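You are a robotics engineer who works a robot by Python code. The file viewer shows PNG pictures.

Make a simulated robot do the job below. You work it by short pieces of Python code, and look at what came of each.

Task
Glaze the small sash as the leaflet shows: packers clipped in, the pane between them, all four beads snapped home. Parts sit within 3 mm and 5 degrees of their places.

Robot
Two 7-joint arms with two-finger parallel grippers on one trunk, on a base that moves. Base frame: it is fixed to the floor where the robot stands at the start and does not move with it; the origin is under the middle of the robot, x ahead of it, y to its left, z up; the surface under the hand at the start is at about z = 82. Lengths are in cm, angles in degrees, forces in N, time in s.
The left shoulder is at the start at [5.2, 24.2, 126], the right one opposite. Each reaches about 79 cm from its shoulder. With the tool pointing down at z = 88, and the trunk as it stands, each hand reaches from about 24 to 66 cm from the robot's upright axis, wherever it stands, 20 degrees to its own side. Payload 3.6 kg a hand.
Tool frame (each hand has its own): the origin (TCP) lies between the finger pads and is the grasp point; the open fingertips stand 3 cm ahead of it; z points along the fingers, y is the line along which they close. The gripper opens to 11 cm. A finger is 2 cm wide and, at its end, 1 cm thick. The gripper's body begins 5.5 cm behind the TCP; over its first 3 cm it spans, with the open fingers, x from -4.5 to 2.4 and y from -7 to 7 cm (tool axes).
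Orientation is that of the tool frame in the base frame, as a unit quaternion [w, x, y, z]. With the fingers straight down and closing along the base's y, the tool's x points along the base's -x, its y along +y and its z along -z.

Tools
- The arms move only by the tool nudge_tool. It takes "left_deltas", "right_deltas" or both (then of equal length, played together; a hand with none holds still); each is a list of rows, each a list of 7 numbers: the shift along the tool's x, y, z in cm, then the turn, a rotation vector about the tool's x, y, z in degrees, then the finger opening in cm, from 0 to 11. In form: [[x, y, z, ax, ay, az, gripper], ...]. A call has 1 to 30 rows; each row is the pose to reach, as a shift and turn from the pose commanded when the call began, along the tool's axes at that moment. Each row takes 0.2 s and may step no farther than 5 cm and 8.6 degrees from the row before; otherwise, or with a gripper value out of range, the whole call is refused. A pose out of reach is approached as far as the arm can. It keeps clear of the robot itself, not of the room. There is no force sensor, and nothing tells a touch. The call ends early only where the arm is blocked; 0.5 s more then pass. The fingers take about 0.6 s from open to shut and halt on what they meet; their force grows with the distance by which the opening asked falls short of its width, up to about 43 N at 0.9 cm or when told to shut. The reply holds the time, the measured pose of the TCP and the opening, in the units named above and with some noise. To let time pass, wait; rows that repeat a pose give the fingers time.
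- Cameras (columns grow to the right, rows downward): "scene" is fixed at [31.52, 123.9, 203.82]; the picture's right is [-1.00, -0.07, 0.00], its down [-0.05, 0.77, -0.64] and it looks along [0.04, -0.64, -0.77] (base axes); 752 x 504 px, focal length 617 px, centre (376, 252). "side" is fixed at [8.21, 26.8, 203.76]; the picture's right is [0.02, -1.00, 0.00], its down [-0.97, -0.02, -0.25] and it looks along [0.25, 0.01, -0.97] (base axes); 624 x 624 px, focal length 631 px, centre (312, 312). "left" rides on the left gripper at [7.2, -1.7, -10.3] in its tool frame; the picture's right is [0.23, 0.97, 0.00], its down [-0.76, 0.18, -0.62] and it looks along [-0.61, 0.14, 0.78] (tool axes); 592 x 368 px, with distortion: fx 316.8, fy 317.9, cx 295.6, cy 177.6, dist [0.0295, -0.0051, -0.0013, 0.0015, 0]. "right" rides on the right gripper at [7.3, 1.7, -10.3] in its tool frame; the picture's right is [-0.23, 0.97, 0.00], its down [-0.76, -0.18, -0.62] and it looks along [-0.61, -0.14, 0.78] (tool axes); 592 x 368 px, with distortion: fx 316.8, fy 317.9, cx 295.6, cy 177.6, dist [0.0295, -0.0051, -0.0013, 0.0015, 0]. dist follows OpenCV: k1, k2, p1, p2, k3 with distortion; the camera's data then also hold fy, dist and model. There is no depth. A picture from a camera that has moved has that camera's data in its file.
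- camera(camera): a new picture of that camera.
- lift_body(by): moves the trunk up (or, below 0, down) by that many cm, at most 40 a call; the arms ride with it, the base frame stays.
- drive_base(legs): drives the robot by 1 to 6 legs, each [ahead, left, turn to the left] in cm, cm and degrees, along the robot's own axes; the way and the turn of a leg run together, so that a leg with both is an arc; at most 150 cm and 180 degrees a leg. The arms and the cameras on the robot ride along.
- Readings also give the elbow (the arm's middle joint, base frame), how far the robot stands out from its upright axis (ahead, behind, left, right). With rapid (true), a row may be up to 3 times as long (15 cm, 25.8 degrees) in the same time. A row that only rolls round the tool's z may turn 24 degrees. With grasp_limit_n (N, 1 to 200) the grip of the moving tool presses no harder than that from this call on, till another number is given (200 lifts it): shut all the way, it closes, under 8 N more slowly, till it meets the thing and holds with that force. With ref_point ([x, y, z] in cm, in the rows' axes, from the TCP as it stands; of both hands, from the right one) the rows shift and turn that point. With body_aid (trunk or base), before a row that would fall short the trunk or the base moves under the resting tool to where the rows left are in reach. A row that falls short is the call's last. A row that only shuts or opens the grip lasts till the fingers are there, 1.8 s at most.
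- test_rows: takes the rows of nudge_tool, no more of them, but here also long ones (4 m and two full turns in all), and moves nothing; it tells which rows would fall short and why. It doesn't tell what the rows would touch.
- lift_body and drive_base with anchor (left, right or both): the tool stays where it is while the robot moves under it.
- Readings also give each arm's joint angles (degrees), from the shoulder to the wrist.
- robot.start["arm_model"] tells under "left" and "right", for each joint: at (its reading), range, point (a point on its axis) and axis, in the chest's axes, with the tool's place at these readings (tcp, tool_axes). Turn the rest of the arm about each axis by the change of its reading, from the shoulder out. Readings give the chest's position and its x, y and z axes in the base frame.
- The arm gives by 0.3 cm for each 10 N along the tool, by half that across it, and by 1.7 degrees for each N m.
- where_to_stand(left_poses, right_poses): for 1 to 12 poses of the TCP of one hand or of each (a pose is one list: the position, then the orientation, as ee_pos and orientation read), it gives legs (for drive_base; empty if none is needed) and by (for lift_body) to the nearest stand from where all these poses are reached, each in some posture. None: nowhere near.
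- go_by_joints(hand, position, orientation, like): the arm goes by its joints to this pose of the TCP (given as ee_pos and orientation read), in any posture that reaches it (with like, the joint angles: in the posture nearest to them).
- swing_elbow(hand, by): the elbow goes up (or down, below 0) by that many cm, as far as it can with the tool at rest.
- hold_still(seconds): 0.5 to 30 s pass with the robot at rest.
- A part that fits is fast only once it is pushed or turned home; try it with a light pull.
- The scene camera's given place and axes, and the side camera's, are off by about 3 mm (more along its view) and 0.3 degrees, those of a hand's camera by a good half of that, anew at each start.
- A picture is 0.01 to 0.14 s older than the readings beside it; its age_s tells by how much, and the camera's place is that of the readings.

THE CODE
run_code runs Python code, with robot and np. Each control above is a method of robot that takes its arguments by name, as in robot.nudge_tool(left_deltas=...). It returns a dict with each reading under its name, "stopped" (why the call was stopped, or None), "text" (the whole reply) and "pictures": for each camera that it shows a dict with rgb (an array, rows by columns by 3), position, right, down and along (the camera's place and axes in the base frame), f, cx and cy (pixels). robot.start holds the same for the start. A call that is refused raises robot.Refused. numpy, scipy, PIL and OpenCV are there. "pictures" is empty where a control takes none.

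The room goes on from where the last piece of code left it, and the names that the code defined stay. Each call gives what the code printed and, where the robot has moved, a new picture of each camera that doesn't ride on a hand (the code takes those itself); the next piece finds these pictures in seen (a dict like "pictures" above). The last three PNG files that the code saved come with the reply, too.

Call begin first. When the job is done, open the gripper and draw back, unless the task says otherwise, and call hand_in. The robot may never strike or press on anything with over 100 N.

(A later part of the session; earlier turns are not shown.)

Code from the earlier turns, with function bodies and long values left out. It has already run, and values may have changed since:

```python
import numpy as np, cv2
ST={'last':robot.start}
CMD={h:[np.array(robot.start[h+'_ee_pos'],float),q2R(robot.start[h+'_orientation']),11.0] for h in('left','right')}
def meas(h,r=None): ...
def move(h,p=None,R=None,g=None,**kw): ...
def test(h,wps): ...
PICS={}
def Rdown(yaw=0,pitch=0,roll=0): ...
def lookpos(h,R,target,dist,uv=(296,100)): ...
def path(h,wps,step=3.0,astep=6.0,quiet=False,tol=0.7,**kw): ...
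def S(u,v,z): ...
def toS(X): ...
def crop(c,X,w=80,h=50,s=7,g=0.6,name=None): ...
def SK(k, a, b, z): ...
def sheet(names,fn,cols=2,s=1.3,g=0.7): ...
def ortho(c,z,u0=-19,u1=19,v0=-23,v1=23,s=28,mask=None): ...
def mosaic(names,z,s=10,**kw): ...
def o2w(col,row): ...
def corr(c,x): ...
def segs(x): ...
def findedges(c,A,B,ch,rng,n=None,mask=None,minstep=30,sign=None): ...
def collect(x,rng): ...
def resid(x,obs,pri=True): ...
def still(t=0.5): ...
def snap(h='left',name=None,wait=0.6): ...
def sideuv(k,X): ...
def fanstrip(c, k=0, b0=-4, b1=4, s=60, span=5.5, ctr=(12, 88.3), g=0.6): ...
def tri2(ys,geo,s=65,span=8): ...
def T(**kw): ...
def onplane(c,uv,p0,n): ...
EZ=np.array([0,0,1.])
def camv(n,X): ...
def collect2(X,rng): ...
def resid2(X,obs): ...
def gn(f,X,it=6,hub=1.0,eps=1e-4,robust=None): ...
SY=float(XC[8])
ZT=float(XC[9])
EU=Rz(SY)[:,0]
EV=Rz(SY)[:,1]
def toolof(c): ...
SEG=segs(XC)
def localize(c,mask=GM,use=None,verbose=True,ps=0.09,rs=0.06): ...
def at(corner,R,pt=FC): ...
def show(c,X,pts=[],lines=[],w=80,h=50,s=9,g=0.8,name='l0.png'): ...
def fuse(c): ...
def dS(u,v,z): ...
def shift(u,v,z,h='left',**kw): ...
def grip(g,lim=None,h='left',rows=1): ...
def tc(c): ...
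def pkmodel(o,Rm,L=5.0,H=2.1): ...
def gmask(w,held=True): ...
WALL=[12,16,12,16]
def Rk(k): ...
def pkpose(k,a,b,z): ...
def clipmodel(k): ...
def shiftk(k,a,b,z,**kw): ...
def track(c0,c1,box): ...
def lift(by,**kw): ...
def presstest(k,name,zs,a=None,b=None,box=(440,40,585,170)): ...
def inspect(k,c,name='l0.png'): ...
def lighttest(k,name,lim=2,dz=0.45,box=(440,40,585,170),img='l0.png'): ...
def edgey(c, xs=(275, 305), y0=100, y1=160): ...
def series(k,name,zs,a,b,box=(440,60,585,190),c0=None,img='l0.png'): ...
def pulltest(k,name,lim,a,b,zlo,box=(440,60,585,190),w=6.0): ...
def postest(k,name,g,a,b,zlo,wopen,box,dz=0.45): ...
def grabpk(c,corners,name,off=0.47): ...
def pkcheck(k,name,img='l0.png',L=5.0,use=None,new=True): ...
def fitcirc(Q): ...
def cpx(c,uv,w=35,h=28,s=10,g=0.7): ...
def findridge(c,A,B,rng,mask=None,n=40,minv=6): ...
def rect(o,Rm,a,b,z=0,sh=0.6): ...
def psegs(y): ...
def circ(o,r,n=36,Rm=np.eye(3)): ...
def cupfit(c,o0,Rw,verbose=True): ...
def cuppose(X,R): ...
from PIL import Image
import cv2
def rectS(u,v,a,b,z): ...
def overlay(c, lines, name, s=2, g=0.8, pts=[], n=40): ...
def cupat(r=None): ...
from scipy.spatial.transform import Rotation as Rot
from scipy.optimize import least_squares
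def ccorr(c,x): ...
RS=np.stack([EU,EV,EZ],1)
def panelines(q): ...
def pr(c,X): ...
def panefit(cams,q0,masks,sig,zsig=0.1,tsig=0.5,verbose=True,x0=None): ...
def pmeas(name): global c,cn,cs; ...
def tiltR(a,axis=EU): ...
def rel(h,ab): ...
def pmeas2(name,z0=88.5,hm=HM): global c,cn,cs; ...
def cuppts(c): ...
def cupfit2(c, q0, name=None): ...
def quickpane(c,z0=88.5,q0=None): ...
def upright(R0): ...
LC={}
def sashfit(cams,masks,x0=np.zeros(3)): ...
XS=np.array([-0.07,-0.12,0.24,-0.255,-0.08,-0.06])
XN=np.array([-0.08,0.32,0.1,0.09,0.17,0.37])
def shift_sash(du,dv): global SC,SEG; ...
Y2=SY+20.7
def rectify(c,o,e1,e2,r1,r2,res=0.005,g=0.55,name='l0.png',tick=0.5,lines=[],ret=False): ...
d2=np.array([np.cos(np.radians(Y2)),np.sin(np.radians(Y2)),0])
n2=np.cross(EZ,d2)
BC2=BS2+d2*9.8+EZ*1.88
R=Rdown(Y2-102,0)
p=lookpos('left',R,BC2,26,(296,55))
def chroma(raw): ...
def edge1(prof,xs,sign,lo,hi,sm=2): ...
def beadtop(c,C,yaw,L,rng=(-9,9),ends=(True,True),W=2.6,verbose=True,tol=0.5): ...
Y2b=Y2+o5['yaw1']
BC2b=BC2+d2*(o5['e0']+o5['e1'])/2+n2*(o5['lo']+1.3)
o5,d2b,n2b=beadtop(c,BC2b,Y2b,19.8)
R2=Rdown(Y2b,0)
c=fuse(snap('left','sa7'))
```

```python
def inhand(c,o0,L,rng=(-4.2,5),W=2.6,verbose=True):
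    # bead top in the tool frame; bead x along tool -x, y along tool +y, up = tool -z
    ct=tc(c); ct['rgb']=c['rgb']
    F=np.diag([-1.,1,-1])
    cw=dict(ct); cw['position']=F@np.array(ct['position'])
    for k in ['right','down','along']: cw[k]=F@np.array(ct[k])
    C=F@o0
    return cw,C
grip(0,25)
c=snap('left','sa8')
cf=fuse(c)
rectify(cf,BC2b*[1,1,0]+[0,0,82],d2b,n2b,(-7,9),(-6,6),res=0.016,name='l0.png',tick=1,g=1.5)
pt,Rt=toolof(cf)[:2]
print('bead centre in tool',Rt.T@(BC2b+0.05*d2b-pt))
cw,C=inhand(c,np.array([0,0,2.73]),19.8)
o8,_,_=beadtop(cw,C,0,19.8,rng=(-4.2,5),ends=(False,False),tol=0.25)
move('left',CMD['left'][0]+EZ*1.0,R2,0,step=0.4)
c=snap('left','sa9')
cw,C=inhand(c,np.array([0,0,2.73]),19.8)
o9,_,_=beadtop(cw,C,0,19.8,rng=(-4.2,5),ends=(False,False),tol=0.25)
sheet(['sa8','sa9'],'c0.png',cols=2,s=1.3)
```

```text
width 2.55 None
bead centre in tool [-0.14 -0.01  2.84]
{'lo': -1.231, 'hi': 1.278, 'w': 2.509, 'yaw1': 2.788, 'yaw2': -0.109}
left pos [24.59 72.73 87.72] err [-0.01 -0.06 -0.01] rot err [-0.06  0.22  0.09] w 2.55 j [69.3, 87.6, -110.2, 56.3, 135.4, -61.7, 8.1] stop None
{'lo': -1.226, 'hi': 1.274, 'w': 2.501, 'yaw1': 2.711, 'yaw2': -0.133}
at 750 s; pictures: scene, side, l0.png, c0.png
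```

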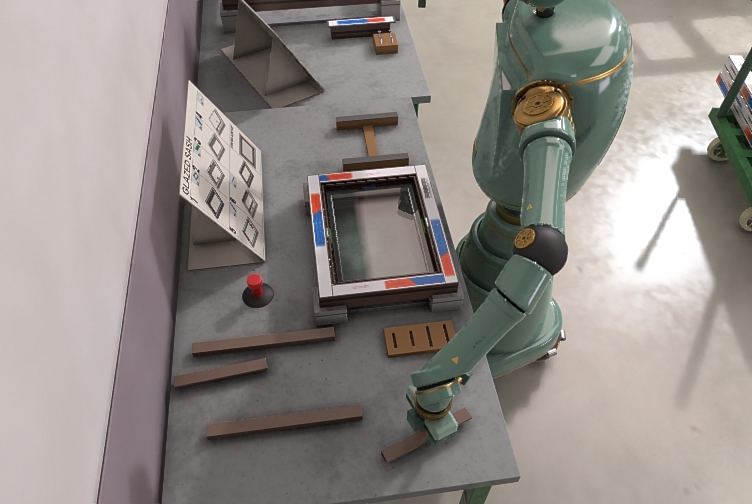

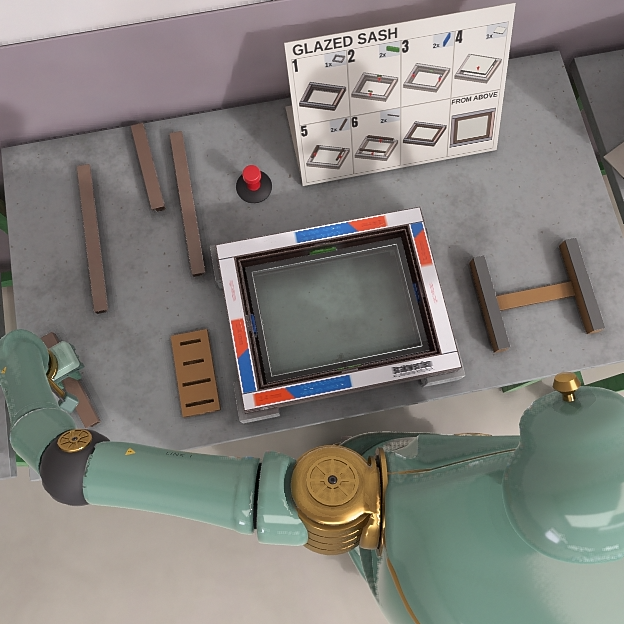

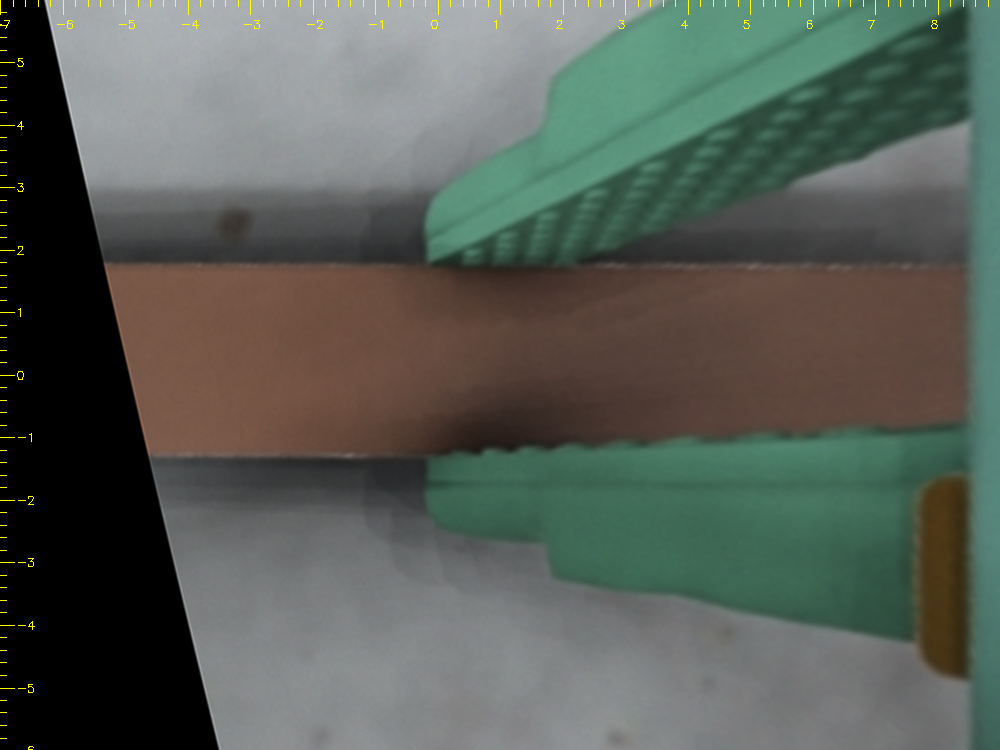

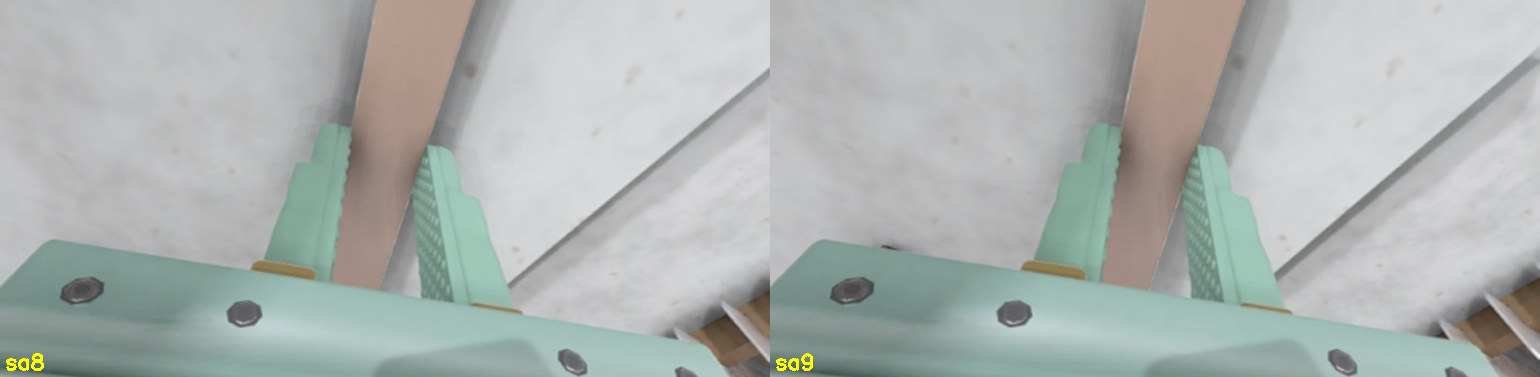

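```python
BO=np.array([-0.14,-0.01,2.8])
R3=Rdown(SY,0)
def bpose(k,a,b,z,R): return SK(k,a,b,z)-R@BO
wps=[(CMD['left'][0]*[1,1,0]+[0,0,98.5],R2,0),(bpose(3,22,0,95.7,R3),R3,0),(bpose(3,15.0,0,94.0,R3),R3,0)]
test('left',wps)
path('left',wps,step=1.5,astep=3)
c=snap('left','sb0')
Image.fromarray(c['rgb']).save('c0.png')
cw,C=inhand(c,np.array([0,0,2.8]),19.8)
rectify(cw,C,np.array([1.,0,0]),np.array([0,1.,0]),(-6,7),(-4,5),res=0.012,name='l0.png',tick=1,g=0.7)
```

```text
every row is in reach
left pos [35.21 36.83 96.89] err [ 0.01 -0.28  0.09] rot err [0.   0.   0.27] w 2.55 j [70.2, 80.1, -82.0, 123.0, 105.2, -93.6, 84.8] stop None
at 758 s; pictures: scene, side, c0.png, l0.png
```

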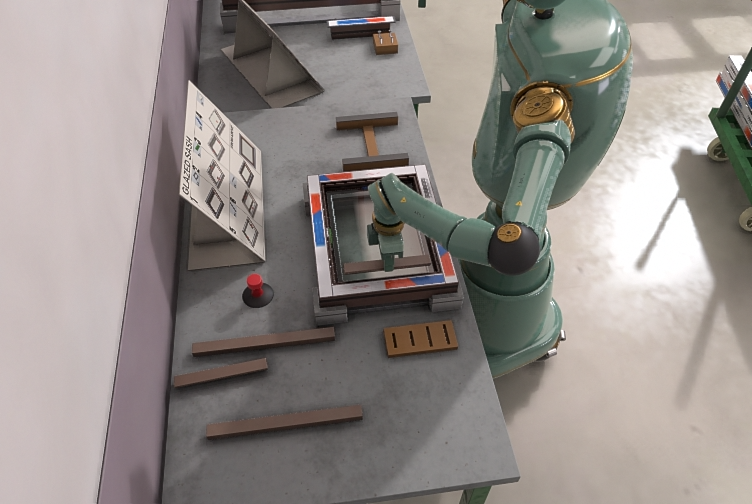

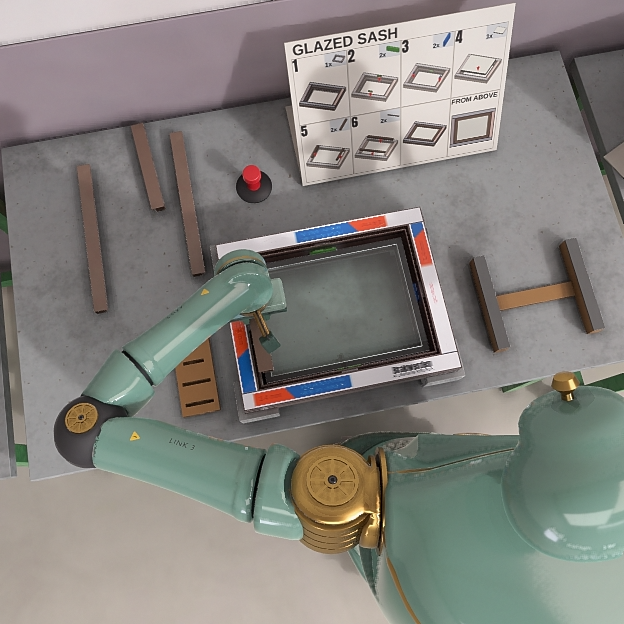

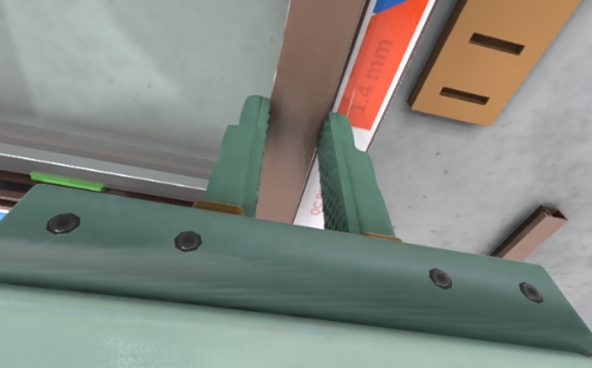

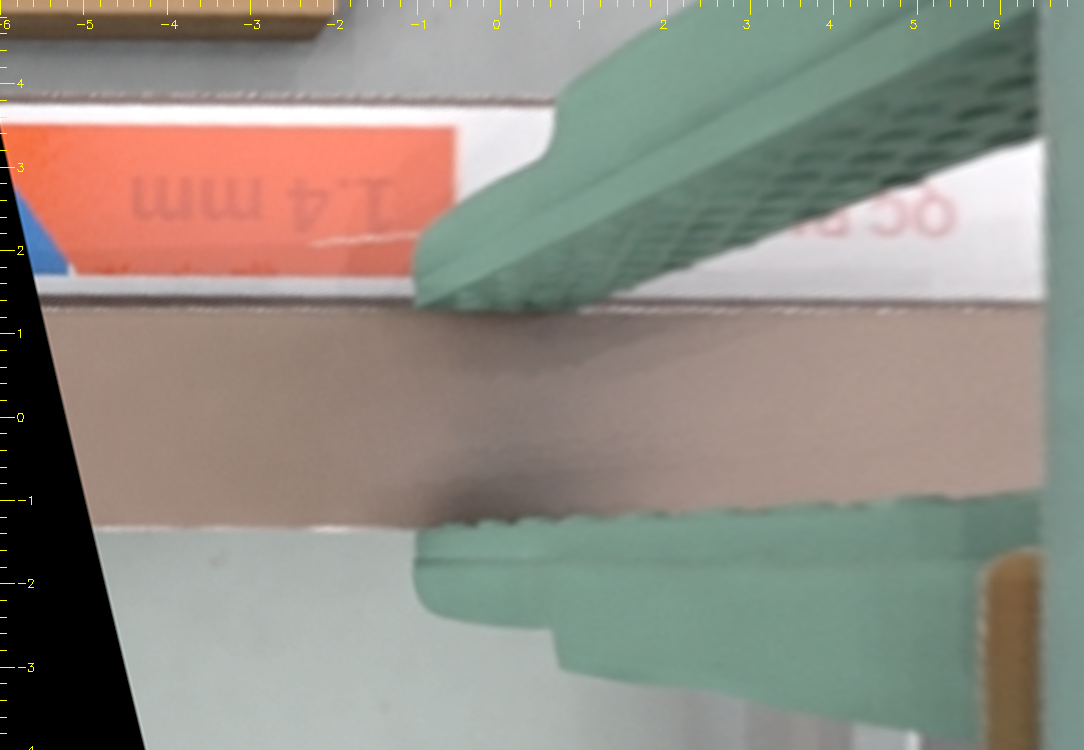

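```python
for j,(A,B,ch) in enumerate(SEG): print(j,toS(A),toS(B),ch)
cf=fuse(PICS['sb0'])
bm=gmask(2.55,False).copy()
cv2.fillPoly(bm,[np.array([[280,0],[366,0],[297,232],[245,225]])],0)
cl=localize(cf,bm)
pt,Rt=toolof(cl)[:2]
print('bead',sideuv(3,pt+Rt@BO),'yaw',np.degrees(np.arctan2(-(RS.T@Rt)[1,0],-(RS.T@Rt)[0,0])))
i1,_,_,_=rectify(cl,S(0,18.5,ZT),EU,EV,(-7,7),(-3,2),res=0.01,tick=1,g=0.8,ret=True)
c3=dict(LC['pi3']); c3['position']=np.array(c3['position'])-0.13*EU-0.15*EV
i2,_,_,_=rectify(c3,S(0,18.5,ZT),EU,EV,(-7,7),(-3,2),res=0.01,tick=1,g=0.8,ret=True)
Image.fromarray(np.vstack([i1,i2])).save('l0.png')
```

```text
0 [ 13.03 -16.53  90.98] [13.03 16.53 90.98] 1
1 [-13.03  16.53  90.98] [-13.03 -16.53  90.98] 1
2 [12.53 17.03 90.98] [-12.53  17.03  90.98] 1
3 [-12.53 -17.03  90.98] [ 12.53 -17.03  90.98] 1
4 [ 15.84 -19.34  90.98] [15.84 19.34 90.98] 1
5 [-15.84  19.34  90.98] [-15.84 -19.34  90.98] 1
6 [15.34 19.84 90.98] [-15.34  19.84  90.98] 1
7 [-15.34 -19.84  90.98] [ 15.34 -19.84  90.98] 1
8 [15.22  4.75 90.98] [13.32  4.75 90.98] 0
9 [ 15.22 -12.8   90.98] [ 13.29 -12.81  90.98] 2
10 [15.06 -5.87 90.98] [13.45 -7.02 90.98] 0
11 [  4.21 -17.31  90.98] [  4.2  -19.24  90.98] 2
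12 [  9.97 -17.41  90.98] [ 11.16 -19.13  90.98] 0
13 [ 0.8  19.23 90.98] [ 0.81 17.3  90.98] 2
14 [-6.23 19.18 90.98] [-4.95 17.41 90.98] 0
15 [-13.37  17.82  90.98] [-15.2   17.8   90.98] 2
16 [-13.46  12.04  90.98] [-15.14  10.82  90.98] 0
17 [-13.34   0.27  90.98] [-15.23   0.28  90.98] 0
loc [(2, 5), (6, 10), (14, 2)] dx [ 0.03 -0.02 -0.05 -0.   -0.01  0.  ] res 0.12
bead [14.77  0.09 94.17] yaw 0.2646999583068312
at 758 s; pictures: l0.png
```

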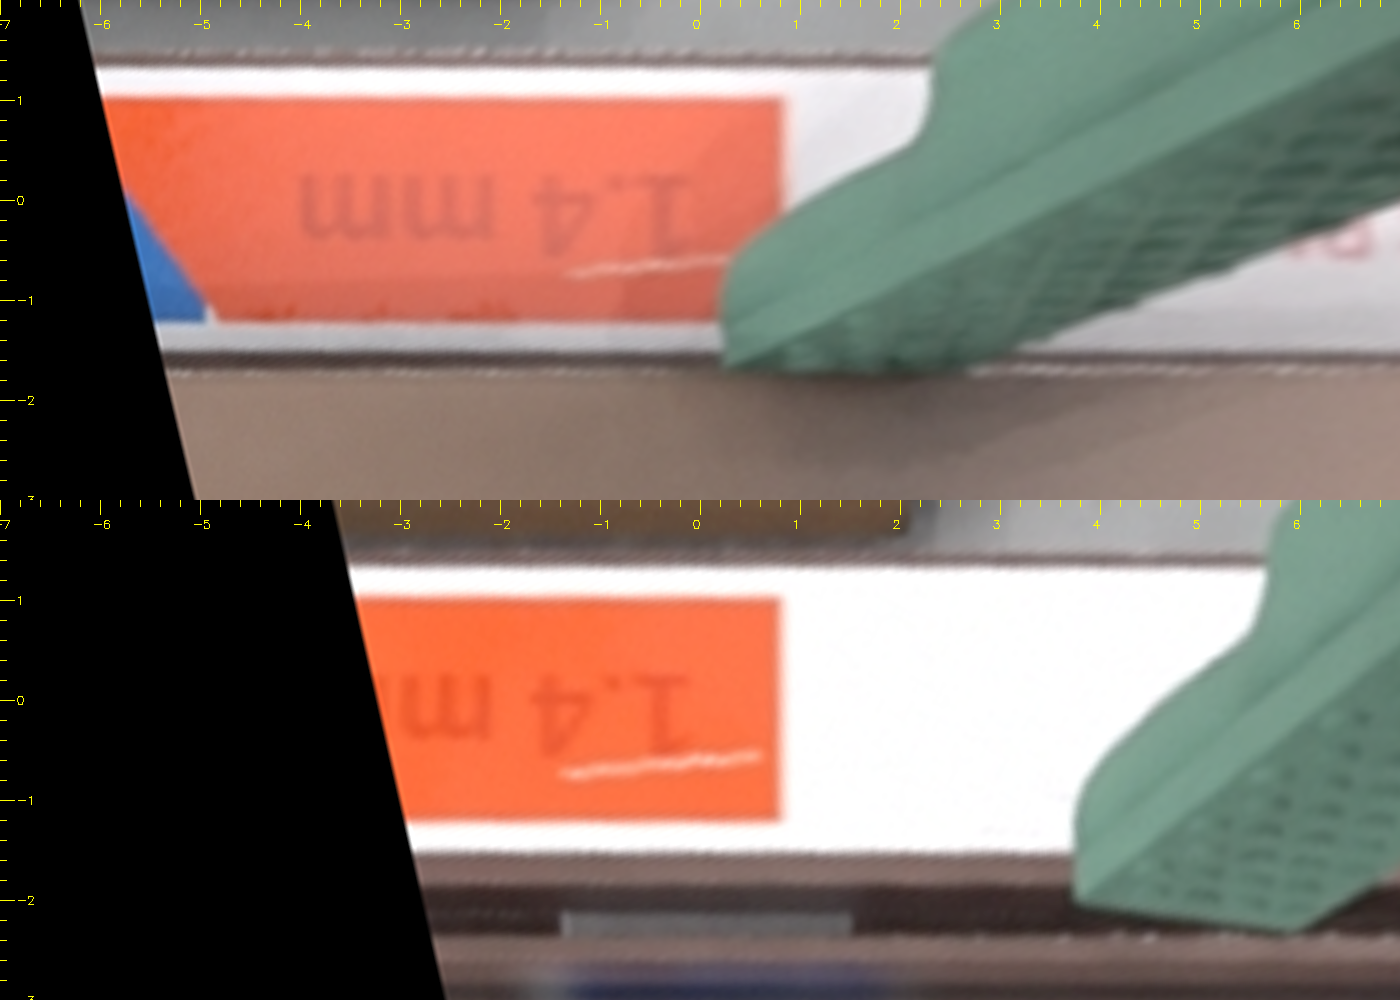

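```python
BO=np.array([-0.14,-0.02,2.78]); BYAW=-0.12
def bmask(w=2.55):
    m=np.ones((368,592),np.uint8)
    cv2.fillPoly(m,[np.array([[0,205],[35,177],[190,196],[222,120],[245,88],[272,90],[284,0],[367,0],[334,106],[352,110],[376,150],[402,234],[548,258],[592,330],[592,368],[0,368]])],0)
    return m
def myloc(c,mask,rngs=(4,2,1.2),ps=0.1,rs=0.06,verbose=True,segs=None):
    x=np.zeros(6)
    for rng in rngs:
        cc=ccorr(c,x); obs=[]
        for j,(A,B,ch) in enumerate(SEG):
            if segs is not None and j not in segs: continue
            n=120 if j<8 else 10
            e=findedges(cc,A,B,ch,rng,n=n,mask=mask,minstep=35)
            if len(e)>1: obs.append((j,A,B,e))
        def f(x,split=False):
            cc=ccorr(c,x)
            o=[((pr(cc,A+np.outer(e[:,0],B-A))-e[:,1:3])*e[:,3:5]).sum(1)/0.3 for j,A,B,e in obs]
            if split: return o
            return np.concatenate(o+[2*x[:3]/ps,2*x[3:]/rs])
        def rho(z):
            r=np.empty((3,len(z))); m=len(z)-6
            r[0,:m]=np.log1p(z[:m]); r[1,:m]=1/(1+z[:m]); r[2,:m]=-1/(1+z[:m])**2
            r[0,m:]=z[m:]; r[1,m:]=1; r[2,m:]=0
            return r
        x=least_squares(f,x,loss=rho,max_nfev=20).x
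    if verbose: print('loc',' '.join('%d:%d/%.2f'%(j,len(r),0.3*np.median(r)) for (j,A,B,e),r in zip(obs,f(x,True))),'dx',np.round(x,2))
    return ccorr(c,x)
def bcheck(k,name,sgn=1,pic=True,mask=None):
    c=snap('left',name,wait=0.5)
    cl=myloc(fuse(c),bmask() if mask is None else mask)
    pt,Rt=toolof(cl)[:2]
    X=sideuv(k,pt+Rt@BO); M=Rk(k).T@Rt
    dd=-M[:,0]; dd=dd*np.sign(dd[1])
    yaw=np.degrees(np.arctan2(-dd[0],dd[1]))+BYAW
    cmd=sideuv(k,CMD['left'][0]+CMD['left'][1]@BO); pm,Rm=meas('left')
    print('bead a,b,z',np.round(X,2),'yaw %.2f slope %.2f'%(yaw,np.degrees(dd[2])),'cmd',np.round(cmd,2),'read',np.round(sideuv(k,pm+Rm@BO),2),'w',ST['last']['left_width'])
    if pic:
        cw,C=inhand(c,np.array([0,0,BO[2]]),19.8)
        rectify(cw,C,np.array([1.,0,0]),np.array([0,1.,0]),(-6,7),(-3.5,3.5),res=0.012,name='l0.png',tick=1,g=0.7,lines=[((-6,BO[1]+s*1.3),(-4.5,BO[1]+s*1.3)) for s in(-1,1)]+[((5,BO[1]+s*1.3),(7,BO[1]+s*1.3)) for s in(-1,1)])
    return X,yaw,cl
R3=Rdown(SY-0.12,0)
path('left',[(bpose(3,15.05,-0.03,93.3,R3),R3,0),(bpose(3,15.05,-0.03,92.1,R3),R3,0)],step=0.5)
X,yaw,cl=bcheck(3,'sb1')
```

```text
left pos [35.21 37.04 94.83] err [-0.01 -0.14 -0.05] rot err [-0.1  -0.13 -0.06] w 2.55 j [67.6, 79.2, -83.0, 121.5, 101.3, -90.0, 82.8] stop None
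loc 2:21/0.01 6:28/0.01 14:6/0.04 dx [-0.11 -0.01 -0.02 -0.    0.    0.02]
bead a,b,z [14.9   0.17 92.08] yaw -0.36 slope -0.08 cmd [15.05 -0.03 92.1 ] read [14.9   0.01 92.07] w 2.55
at 760 s; pictures: scene, side, l0.png
```

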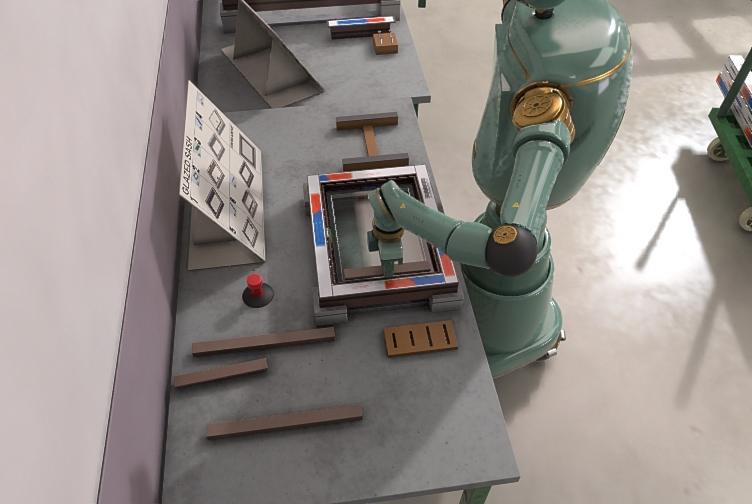

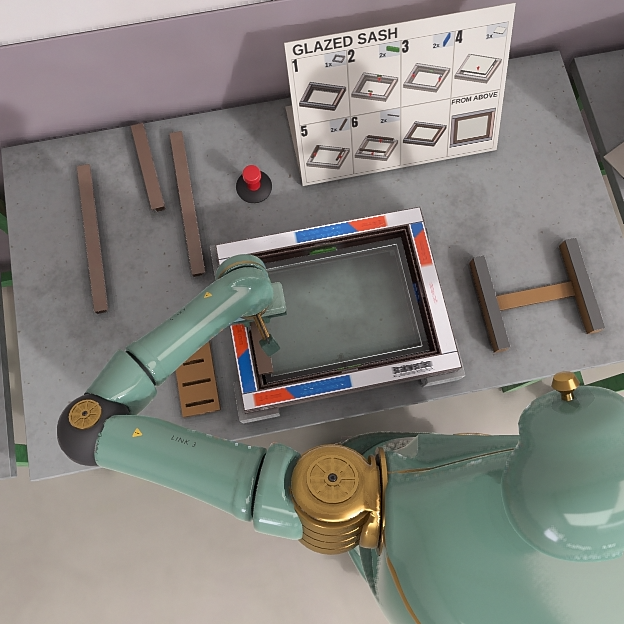

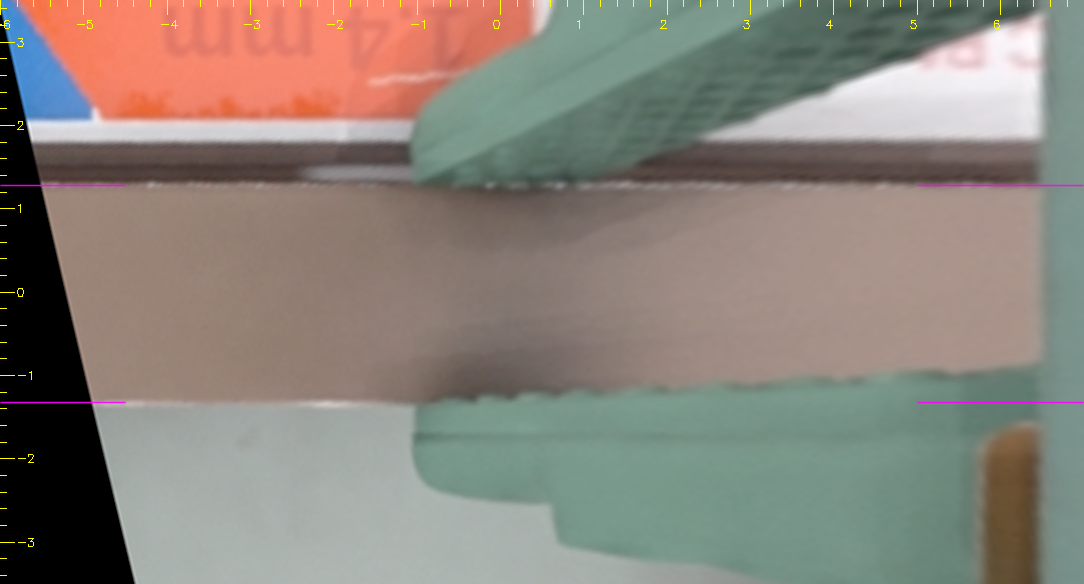

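```python
R3=Rdown(SY+0.1,0)
path('left',[(bpose(3,15.25,-0.15,92.1,R3),R3,0),(bpose(3,15.42,-0.15,92.1,R3),R3,0)],step=0.15)
X,yaw,cl=bcheck(3,'sb2')
def fixedcam(nm,n=1):
    cs=[robot.camera(camera=nm)['pictures'][nm] for i in range(n)]
    c=dict(cs[0]); c['rgb']=np.mean([x['rgb'].astype(float) for x in cs],0).round().astype(np.uint8)
    return myloc(ccorr(c,XS if nm=='side' else XN),None,rngs=(3,1.5),ps=0.3,rs=0.1,verbose=False)
cn=fixedcam('scene',3); cs=fixedcam('side',3)
def sideview(c,k,z,half,a0=15.3,res=0.025,lines=True,g=0.7):
    e1=SK(k,0,1,0)-SK(k,0,0,0); e2=SK(k,1,0,0)-SK(k,0,0,0)
    ln=[((s*half,-2),(s*half,-1.3)) for s in(-1,1)]+[((s*half,1.3),(s*half,2)) for s in(-1,1)]
    return rectify(c,SK(k,a0,0,z),-e1,e2,(-half-3,half+3),(-3,3),res=res,tick=1,g=g,ret=True,lines=ln)[0]
Image.fromarray(np.vstack([sideview(cn,3,X[2],9.9,res=0.02),sideview(cs,3,X[2],9.9,res=0.02)])).save('l1.png')
```

```text
left pos [35.28 37.44 94.92] err [ 0.03 -0.12  0.04] rot err [-0.1  -0.13  0.17] w 2.55 j [67.6, 79.6, -82.8, 121.1, 101.6, -89.7, 82.3] stop None
loc 2:8/0.06 6:26/-0.00 14:4/1.09 dx [-0.07 -0.05 -0.06 -0.01  0.    0.01]
bead a,b,z [15.29 -0.03 92.16] yaw 0.15 slope -0.04 cmd [15.42 -0.15 92.1 ] read [15.28 -0.14 92.14] w 2.55
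at 761 s; pictures: scene, side, l0.png, l1.png
```

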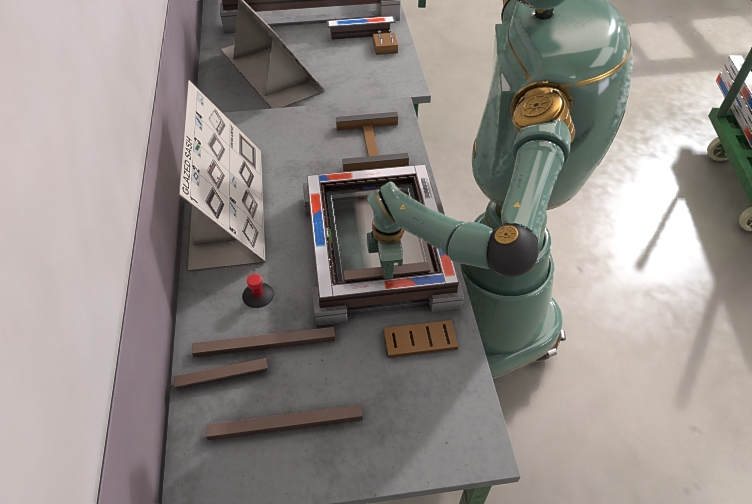

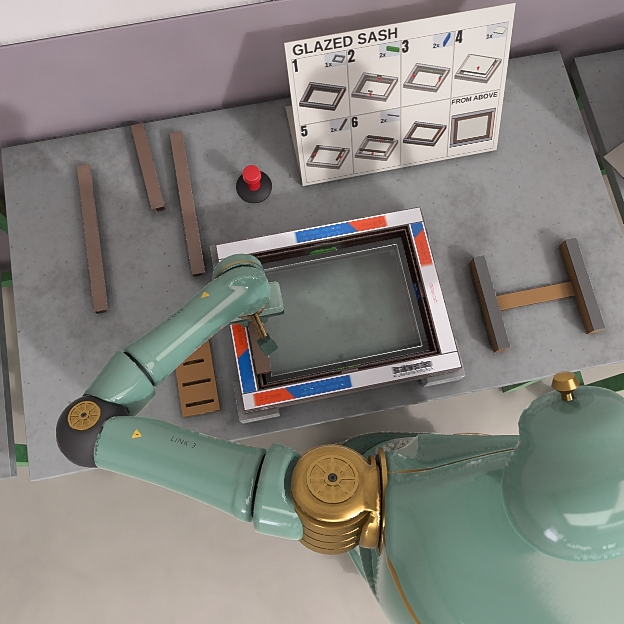

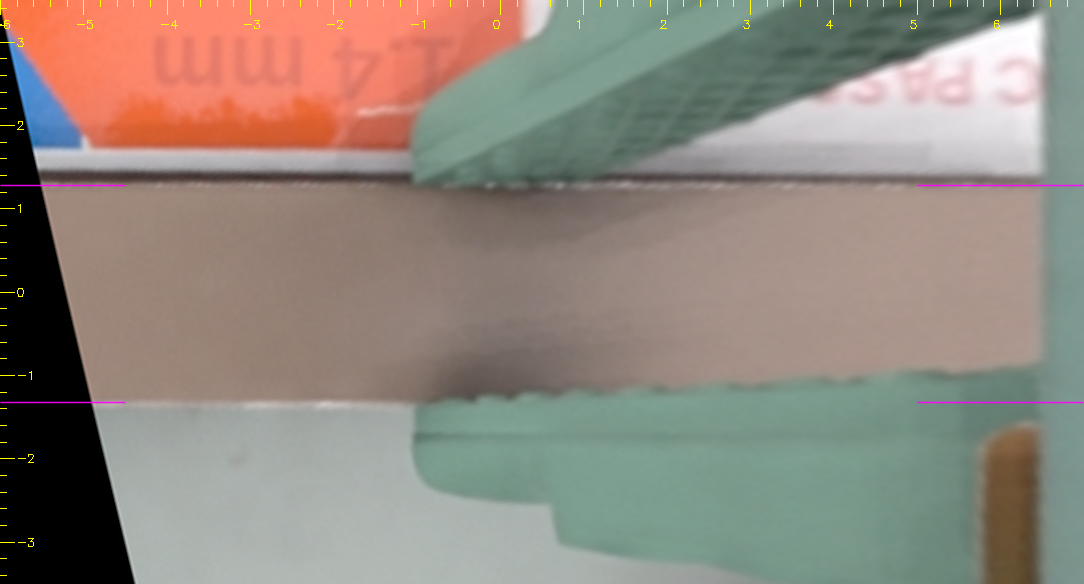

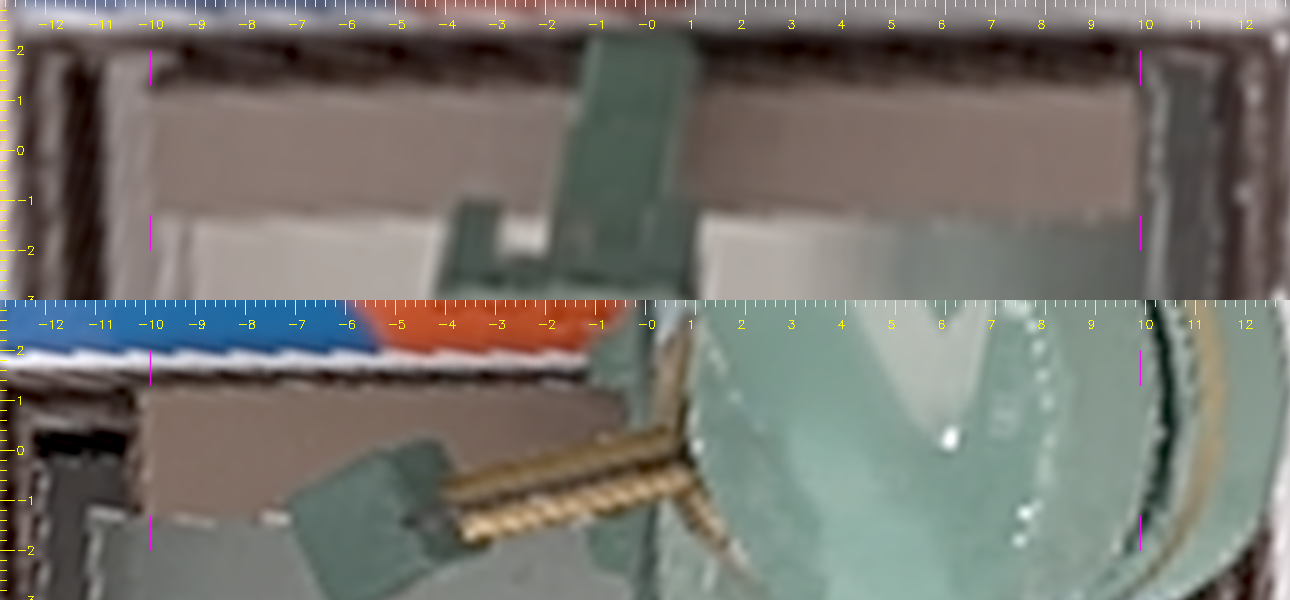

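```python
def descend(k,a,b,zs,R,g=0,lim=0.2):
    for z in zs:
        move('left',bpose(k,a,b,z,R),R,g,quiet=True)
        pm,Rm=meas('left'); X=sideuv(k,pm+Rm@BO)
        print(z,np.round(X,2),'dz %.2f'%(X[2]-z),np.round(Rk(k).T@Rot.from_matrix(Rm@R.T).as_rotvec(degrees=True),2),ST['last']['left_width'])
        if X[2]-z>lim: return z
descend(3,15.42,-0.15,[91.85,91.65,91.5,91.35],R3)
X,yaw,cl=bcheck(3,'sb3')
```

```text
91.85 [15.25 -0.04 91.82] dz -0.03 [-0.1   0.13  0.17] 2.55
91.65 [15.39 -0.17 91.68] dz 0.03 [-0.1   0.13  0.17] 2.55
91.5 [15.32 -0.08 91.49] dz -0.01 [-0.1   0.13  0.17] 2.55
91.35 [15.22 -0.14 91.32] dz -0.03 [0.01 0.11 0.17] 2.55
loc 2:20/-0.01 6:26/0.01 14:5/0.07 dx [-0.09  0.02  0.03  0.    0.01  0.  ]
bead a,b,z [15.34  0.01 91.33] yaw 0.25 slope -0.02 cmd [15.42 -0.15 91.35] read [15.22 -0.15 91.33] w 2.55
at 764 s; pictures: scene, side, l0.png
```

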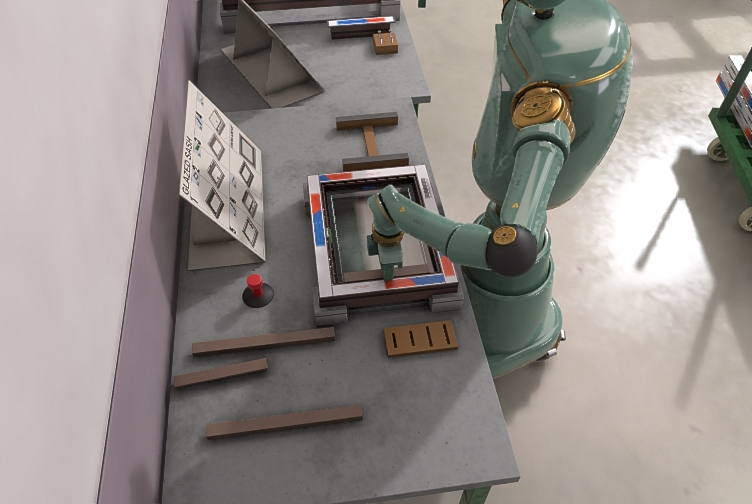

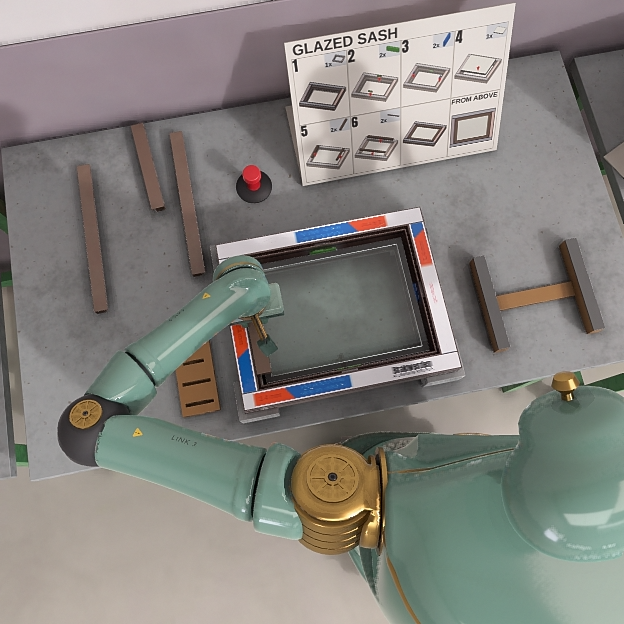

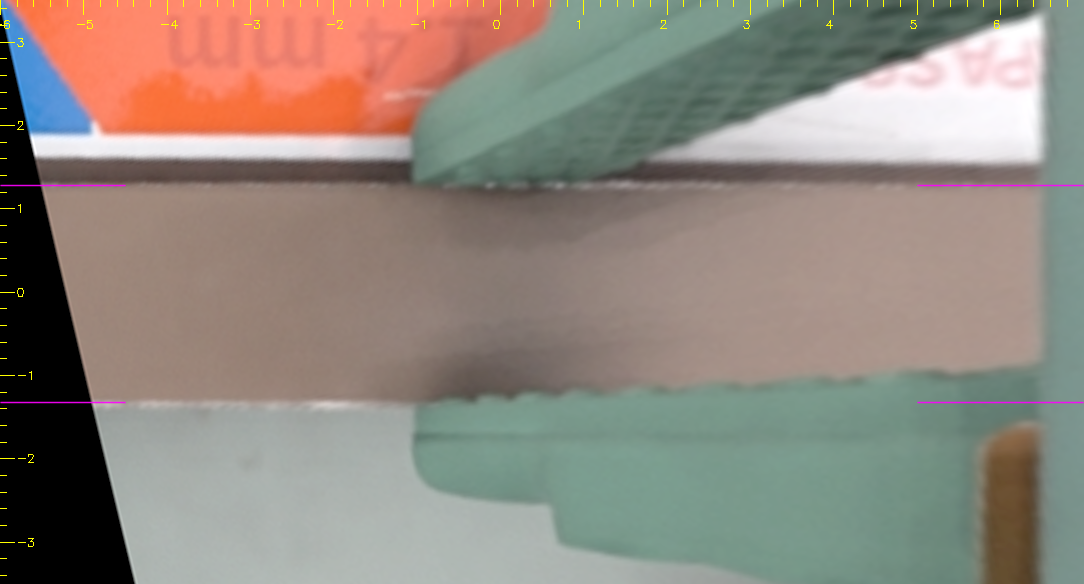

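```python
descend(3,15.38,-0.15,[91.2,91.1,91.0,90.9],R3,lim=0.15)
X,yaw,cl=bcheck(3,'sb4')
```

```text
91.2 [15.3  -0.14 91.32] dz 0.12 [0.01 0.11 0.17] 2.55
91.1 [15.31 -0.15 91.29] dz 0.19 [0.01 0.11 0.17] 2.55
loc 2:20/0.05 6:26/-0.03 14:5/0.04 dx [-0.08  0.06 -0.11 -0.    0.01  0.01]
bead a,b,z [15.34 -0.06 91.19] yaw 0.18 slope 0.03 cmd [15.38 -0.15 91.1 ] read [15.31 -0.15 91.29] w 2.55
at 766 s; pictures: scene, side, l0.png
```

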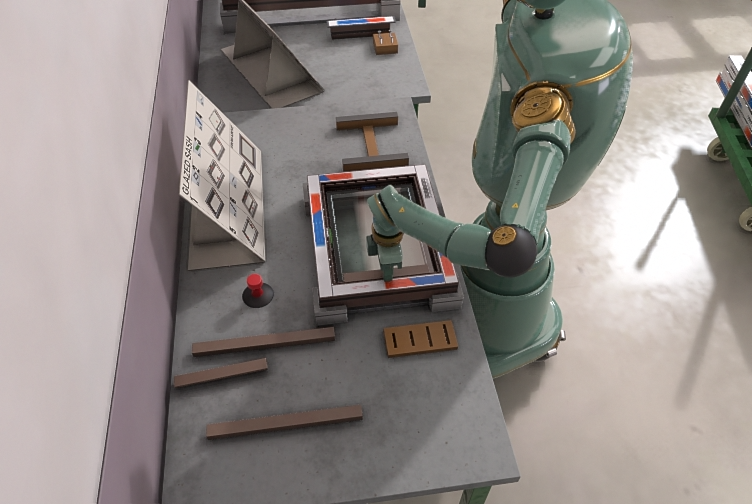

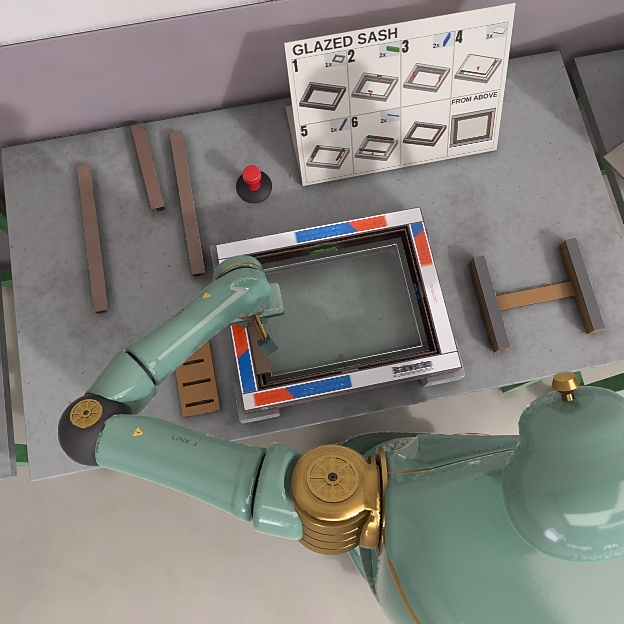

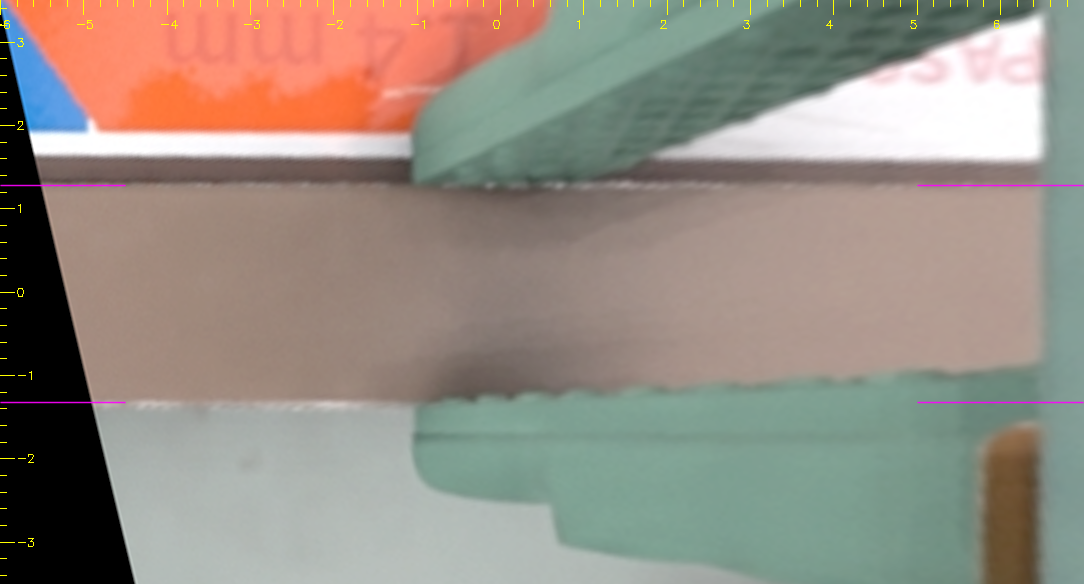

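```python
move('left',bpose(3,15.36,-0.15,91.33,R3),R3,0,quiet=True)
grip(3.4)
grip(5.0)
move('left',bpose(3,15.36,-0.15,92.5,R3),R3,5.0,step=0.5)
c=snap('left','sb5')
def omask(w):
    m=gmask(w,False); return m
cl=myloc(fuse(c),omask(5.0))
Image.fromarray(c['rgb']).save('c0.png')
def topview(c,k,z,rng=(-7,7),res=0.011,g=0.7,W=2.62,half=None,ar=(-3.3,2.2)):
    e1=SK(k,0,1,0)-SK(k,0,0,0); e2=SK(k,1,0,0)-SK(k,0,0,0)
    ln=[((x0,y),(x0+0.7,y)) for x0 in np.arange(rng[0],rng[1],2.0) for y in (-2.0,0.62)]
    if half: ln+=[((s*half,-2.6),(s*half,-2.0)) for s in(-1,1)]+[((s*half,0.6),(s*half,1.2)) for s in(-1,1)]
    return rectify(c,SK(k,WALL[k],0,z),-e1,e2,rng,ar,res=res,tick=1,g=g,ret=True,lines=ln)[0]
Image.fromarray(topview(cl,3,91.0)).save('l0.png')
```

```text
width 3.43 None
width 5.05 None
left pos [35.27 37.47 95.33] err [ 0.   -0.03  0.05] rot err [-0.1  -0.13  0.17] w 5.05 j [67.8, 79.7, -82.3, 121.3, 102.3, -90.5, 82.6] stop None
loc 2:56/0.02 6:22/-0.04 13:3/-0.09 14:3/1.23 dx [-0.04 -0.04 -0.08 -0.01 -0.01  0.05]
at 769 s; pictures: scene, side, c0.png, l0.png
```

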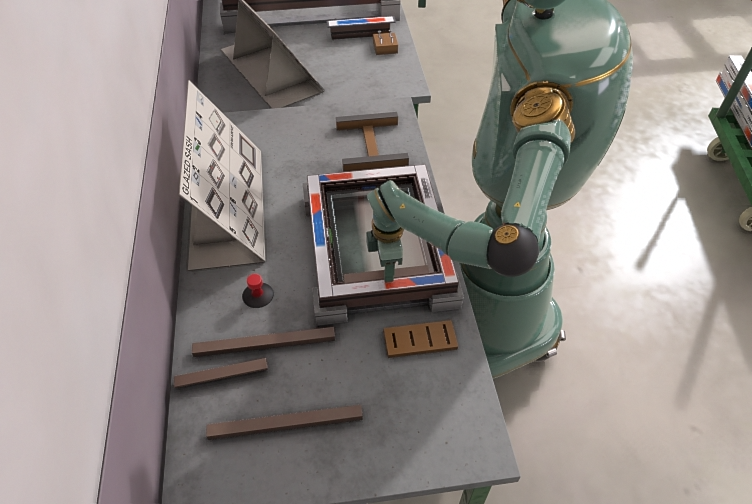

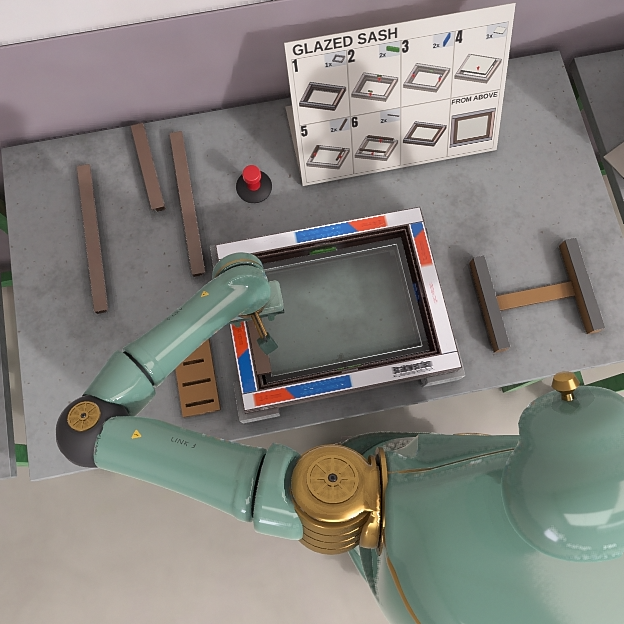

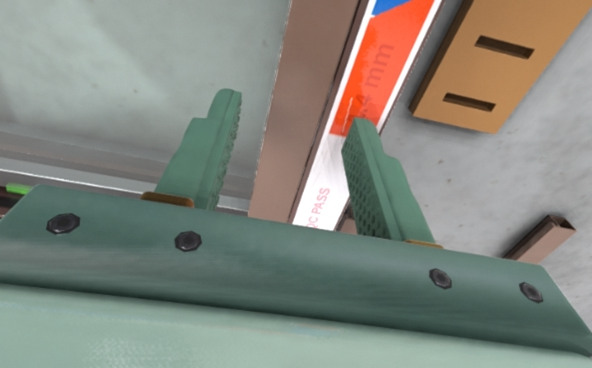

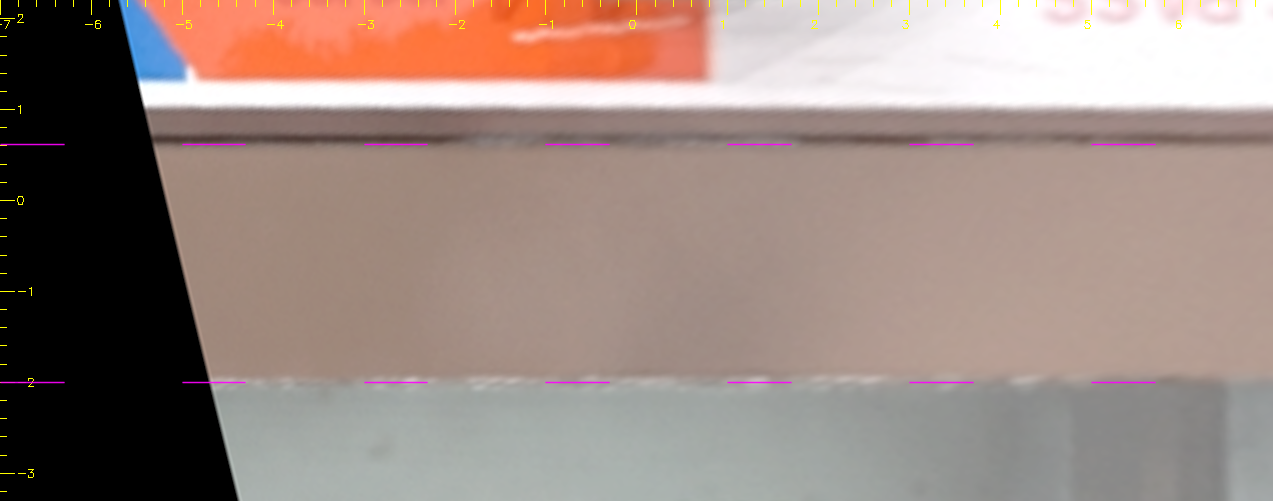

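```python
def endlook(k,sgn,half,name,R,uv=(296,60),dist=19,w=7.0):
    p=lookpos('left',R,SK(k,WALL[k]-0.7,sgn*half,91.0),dist,uv)
    tipz=min((p+R@np.array([x,y,3.1]))[2] for x in(-1,1) for y in(-5,5))
    assert tipz>92.5,tipz
    path('left',[(p,R,w)],step=2,astep=5,quiet=True)
    c=snap('left',name)
    cl=myloc(fuse(c),omask(w))
    ctr=-sgn*half
    return cl,topview(cl,k,91.0,rng=(ctr-4,ctr+4),res=0.011,half=half)
move('left',CMD['left'][0]+EZ*3,R3,7.0,quiet=True)
Rl=Rdown(SY,-18)
c1,i1=endlook(3,-1,9.9,'sb6',Rl)
c2,i2=endlook(3,1,9.9,'sb7',Rl,uv=(296,90))
Image.fromarray(np.hstack([i2,i1])).save('l0.png')
sheet(['sb7','sb6'],'c0.png',cols=2,s=1.3)
```

```text
loc 0:45/0.05 2:26/-0.03 4:42/-0.07 6:30/0.03 dx [ 0.   -0.03 -0.12  0.01  0.01 -0.04]
loc 1:20/0.05 2:49/0.06 6:34/-0.11 14:10/-0.14 dx [-0.09  0.03 -0.03 -0.   -0.    0.03]
at 775 s; pictures: scene, side, l0.png, c0.png
```

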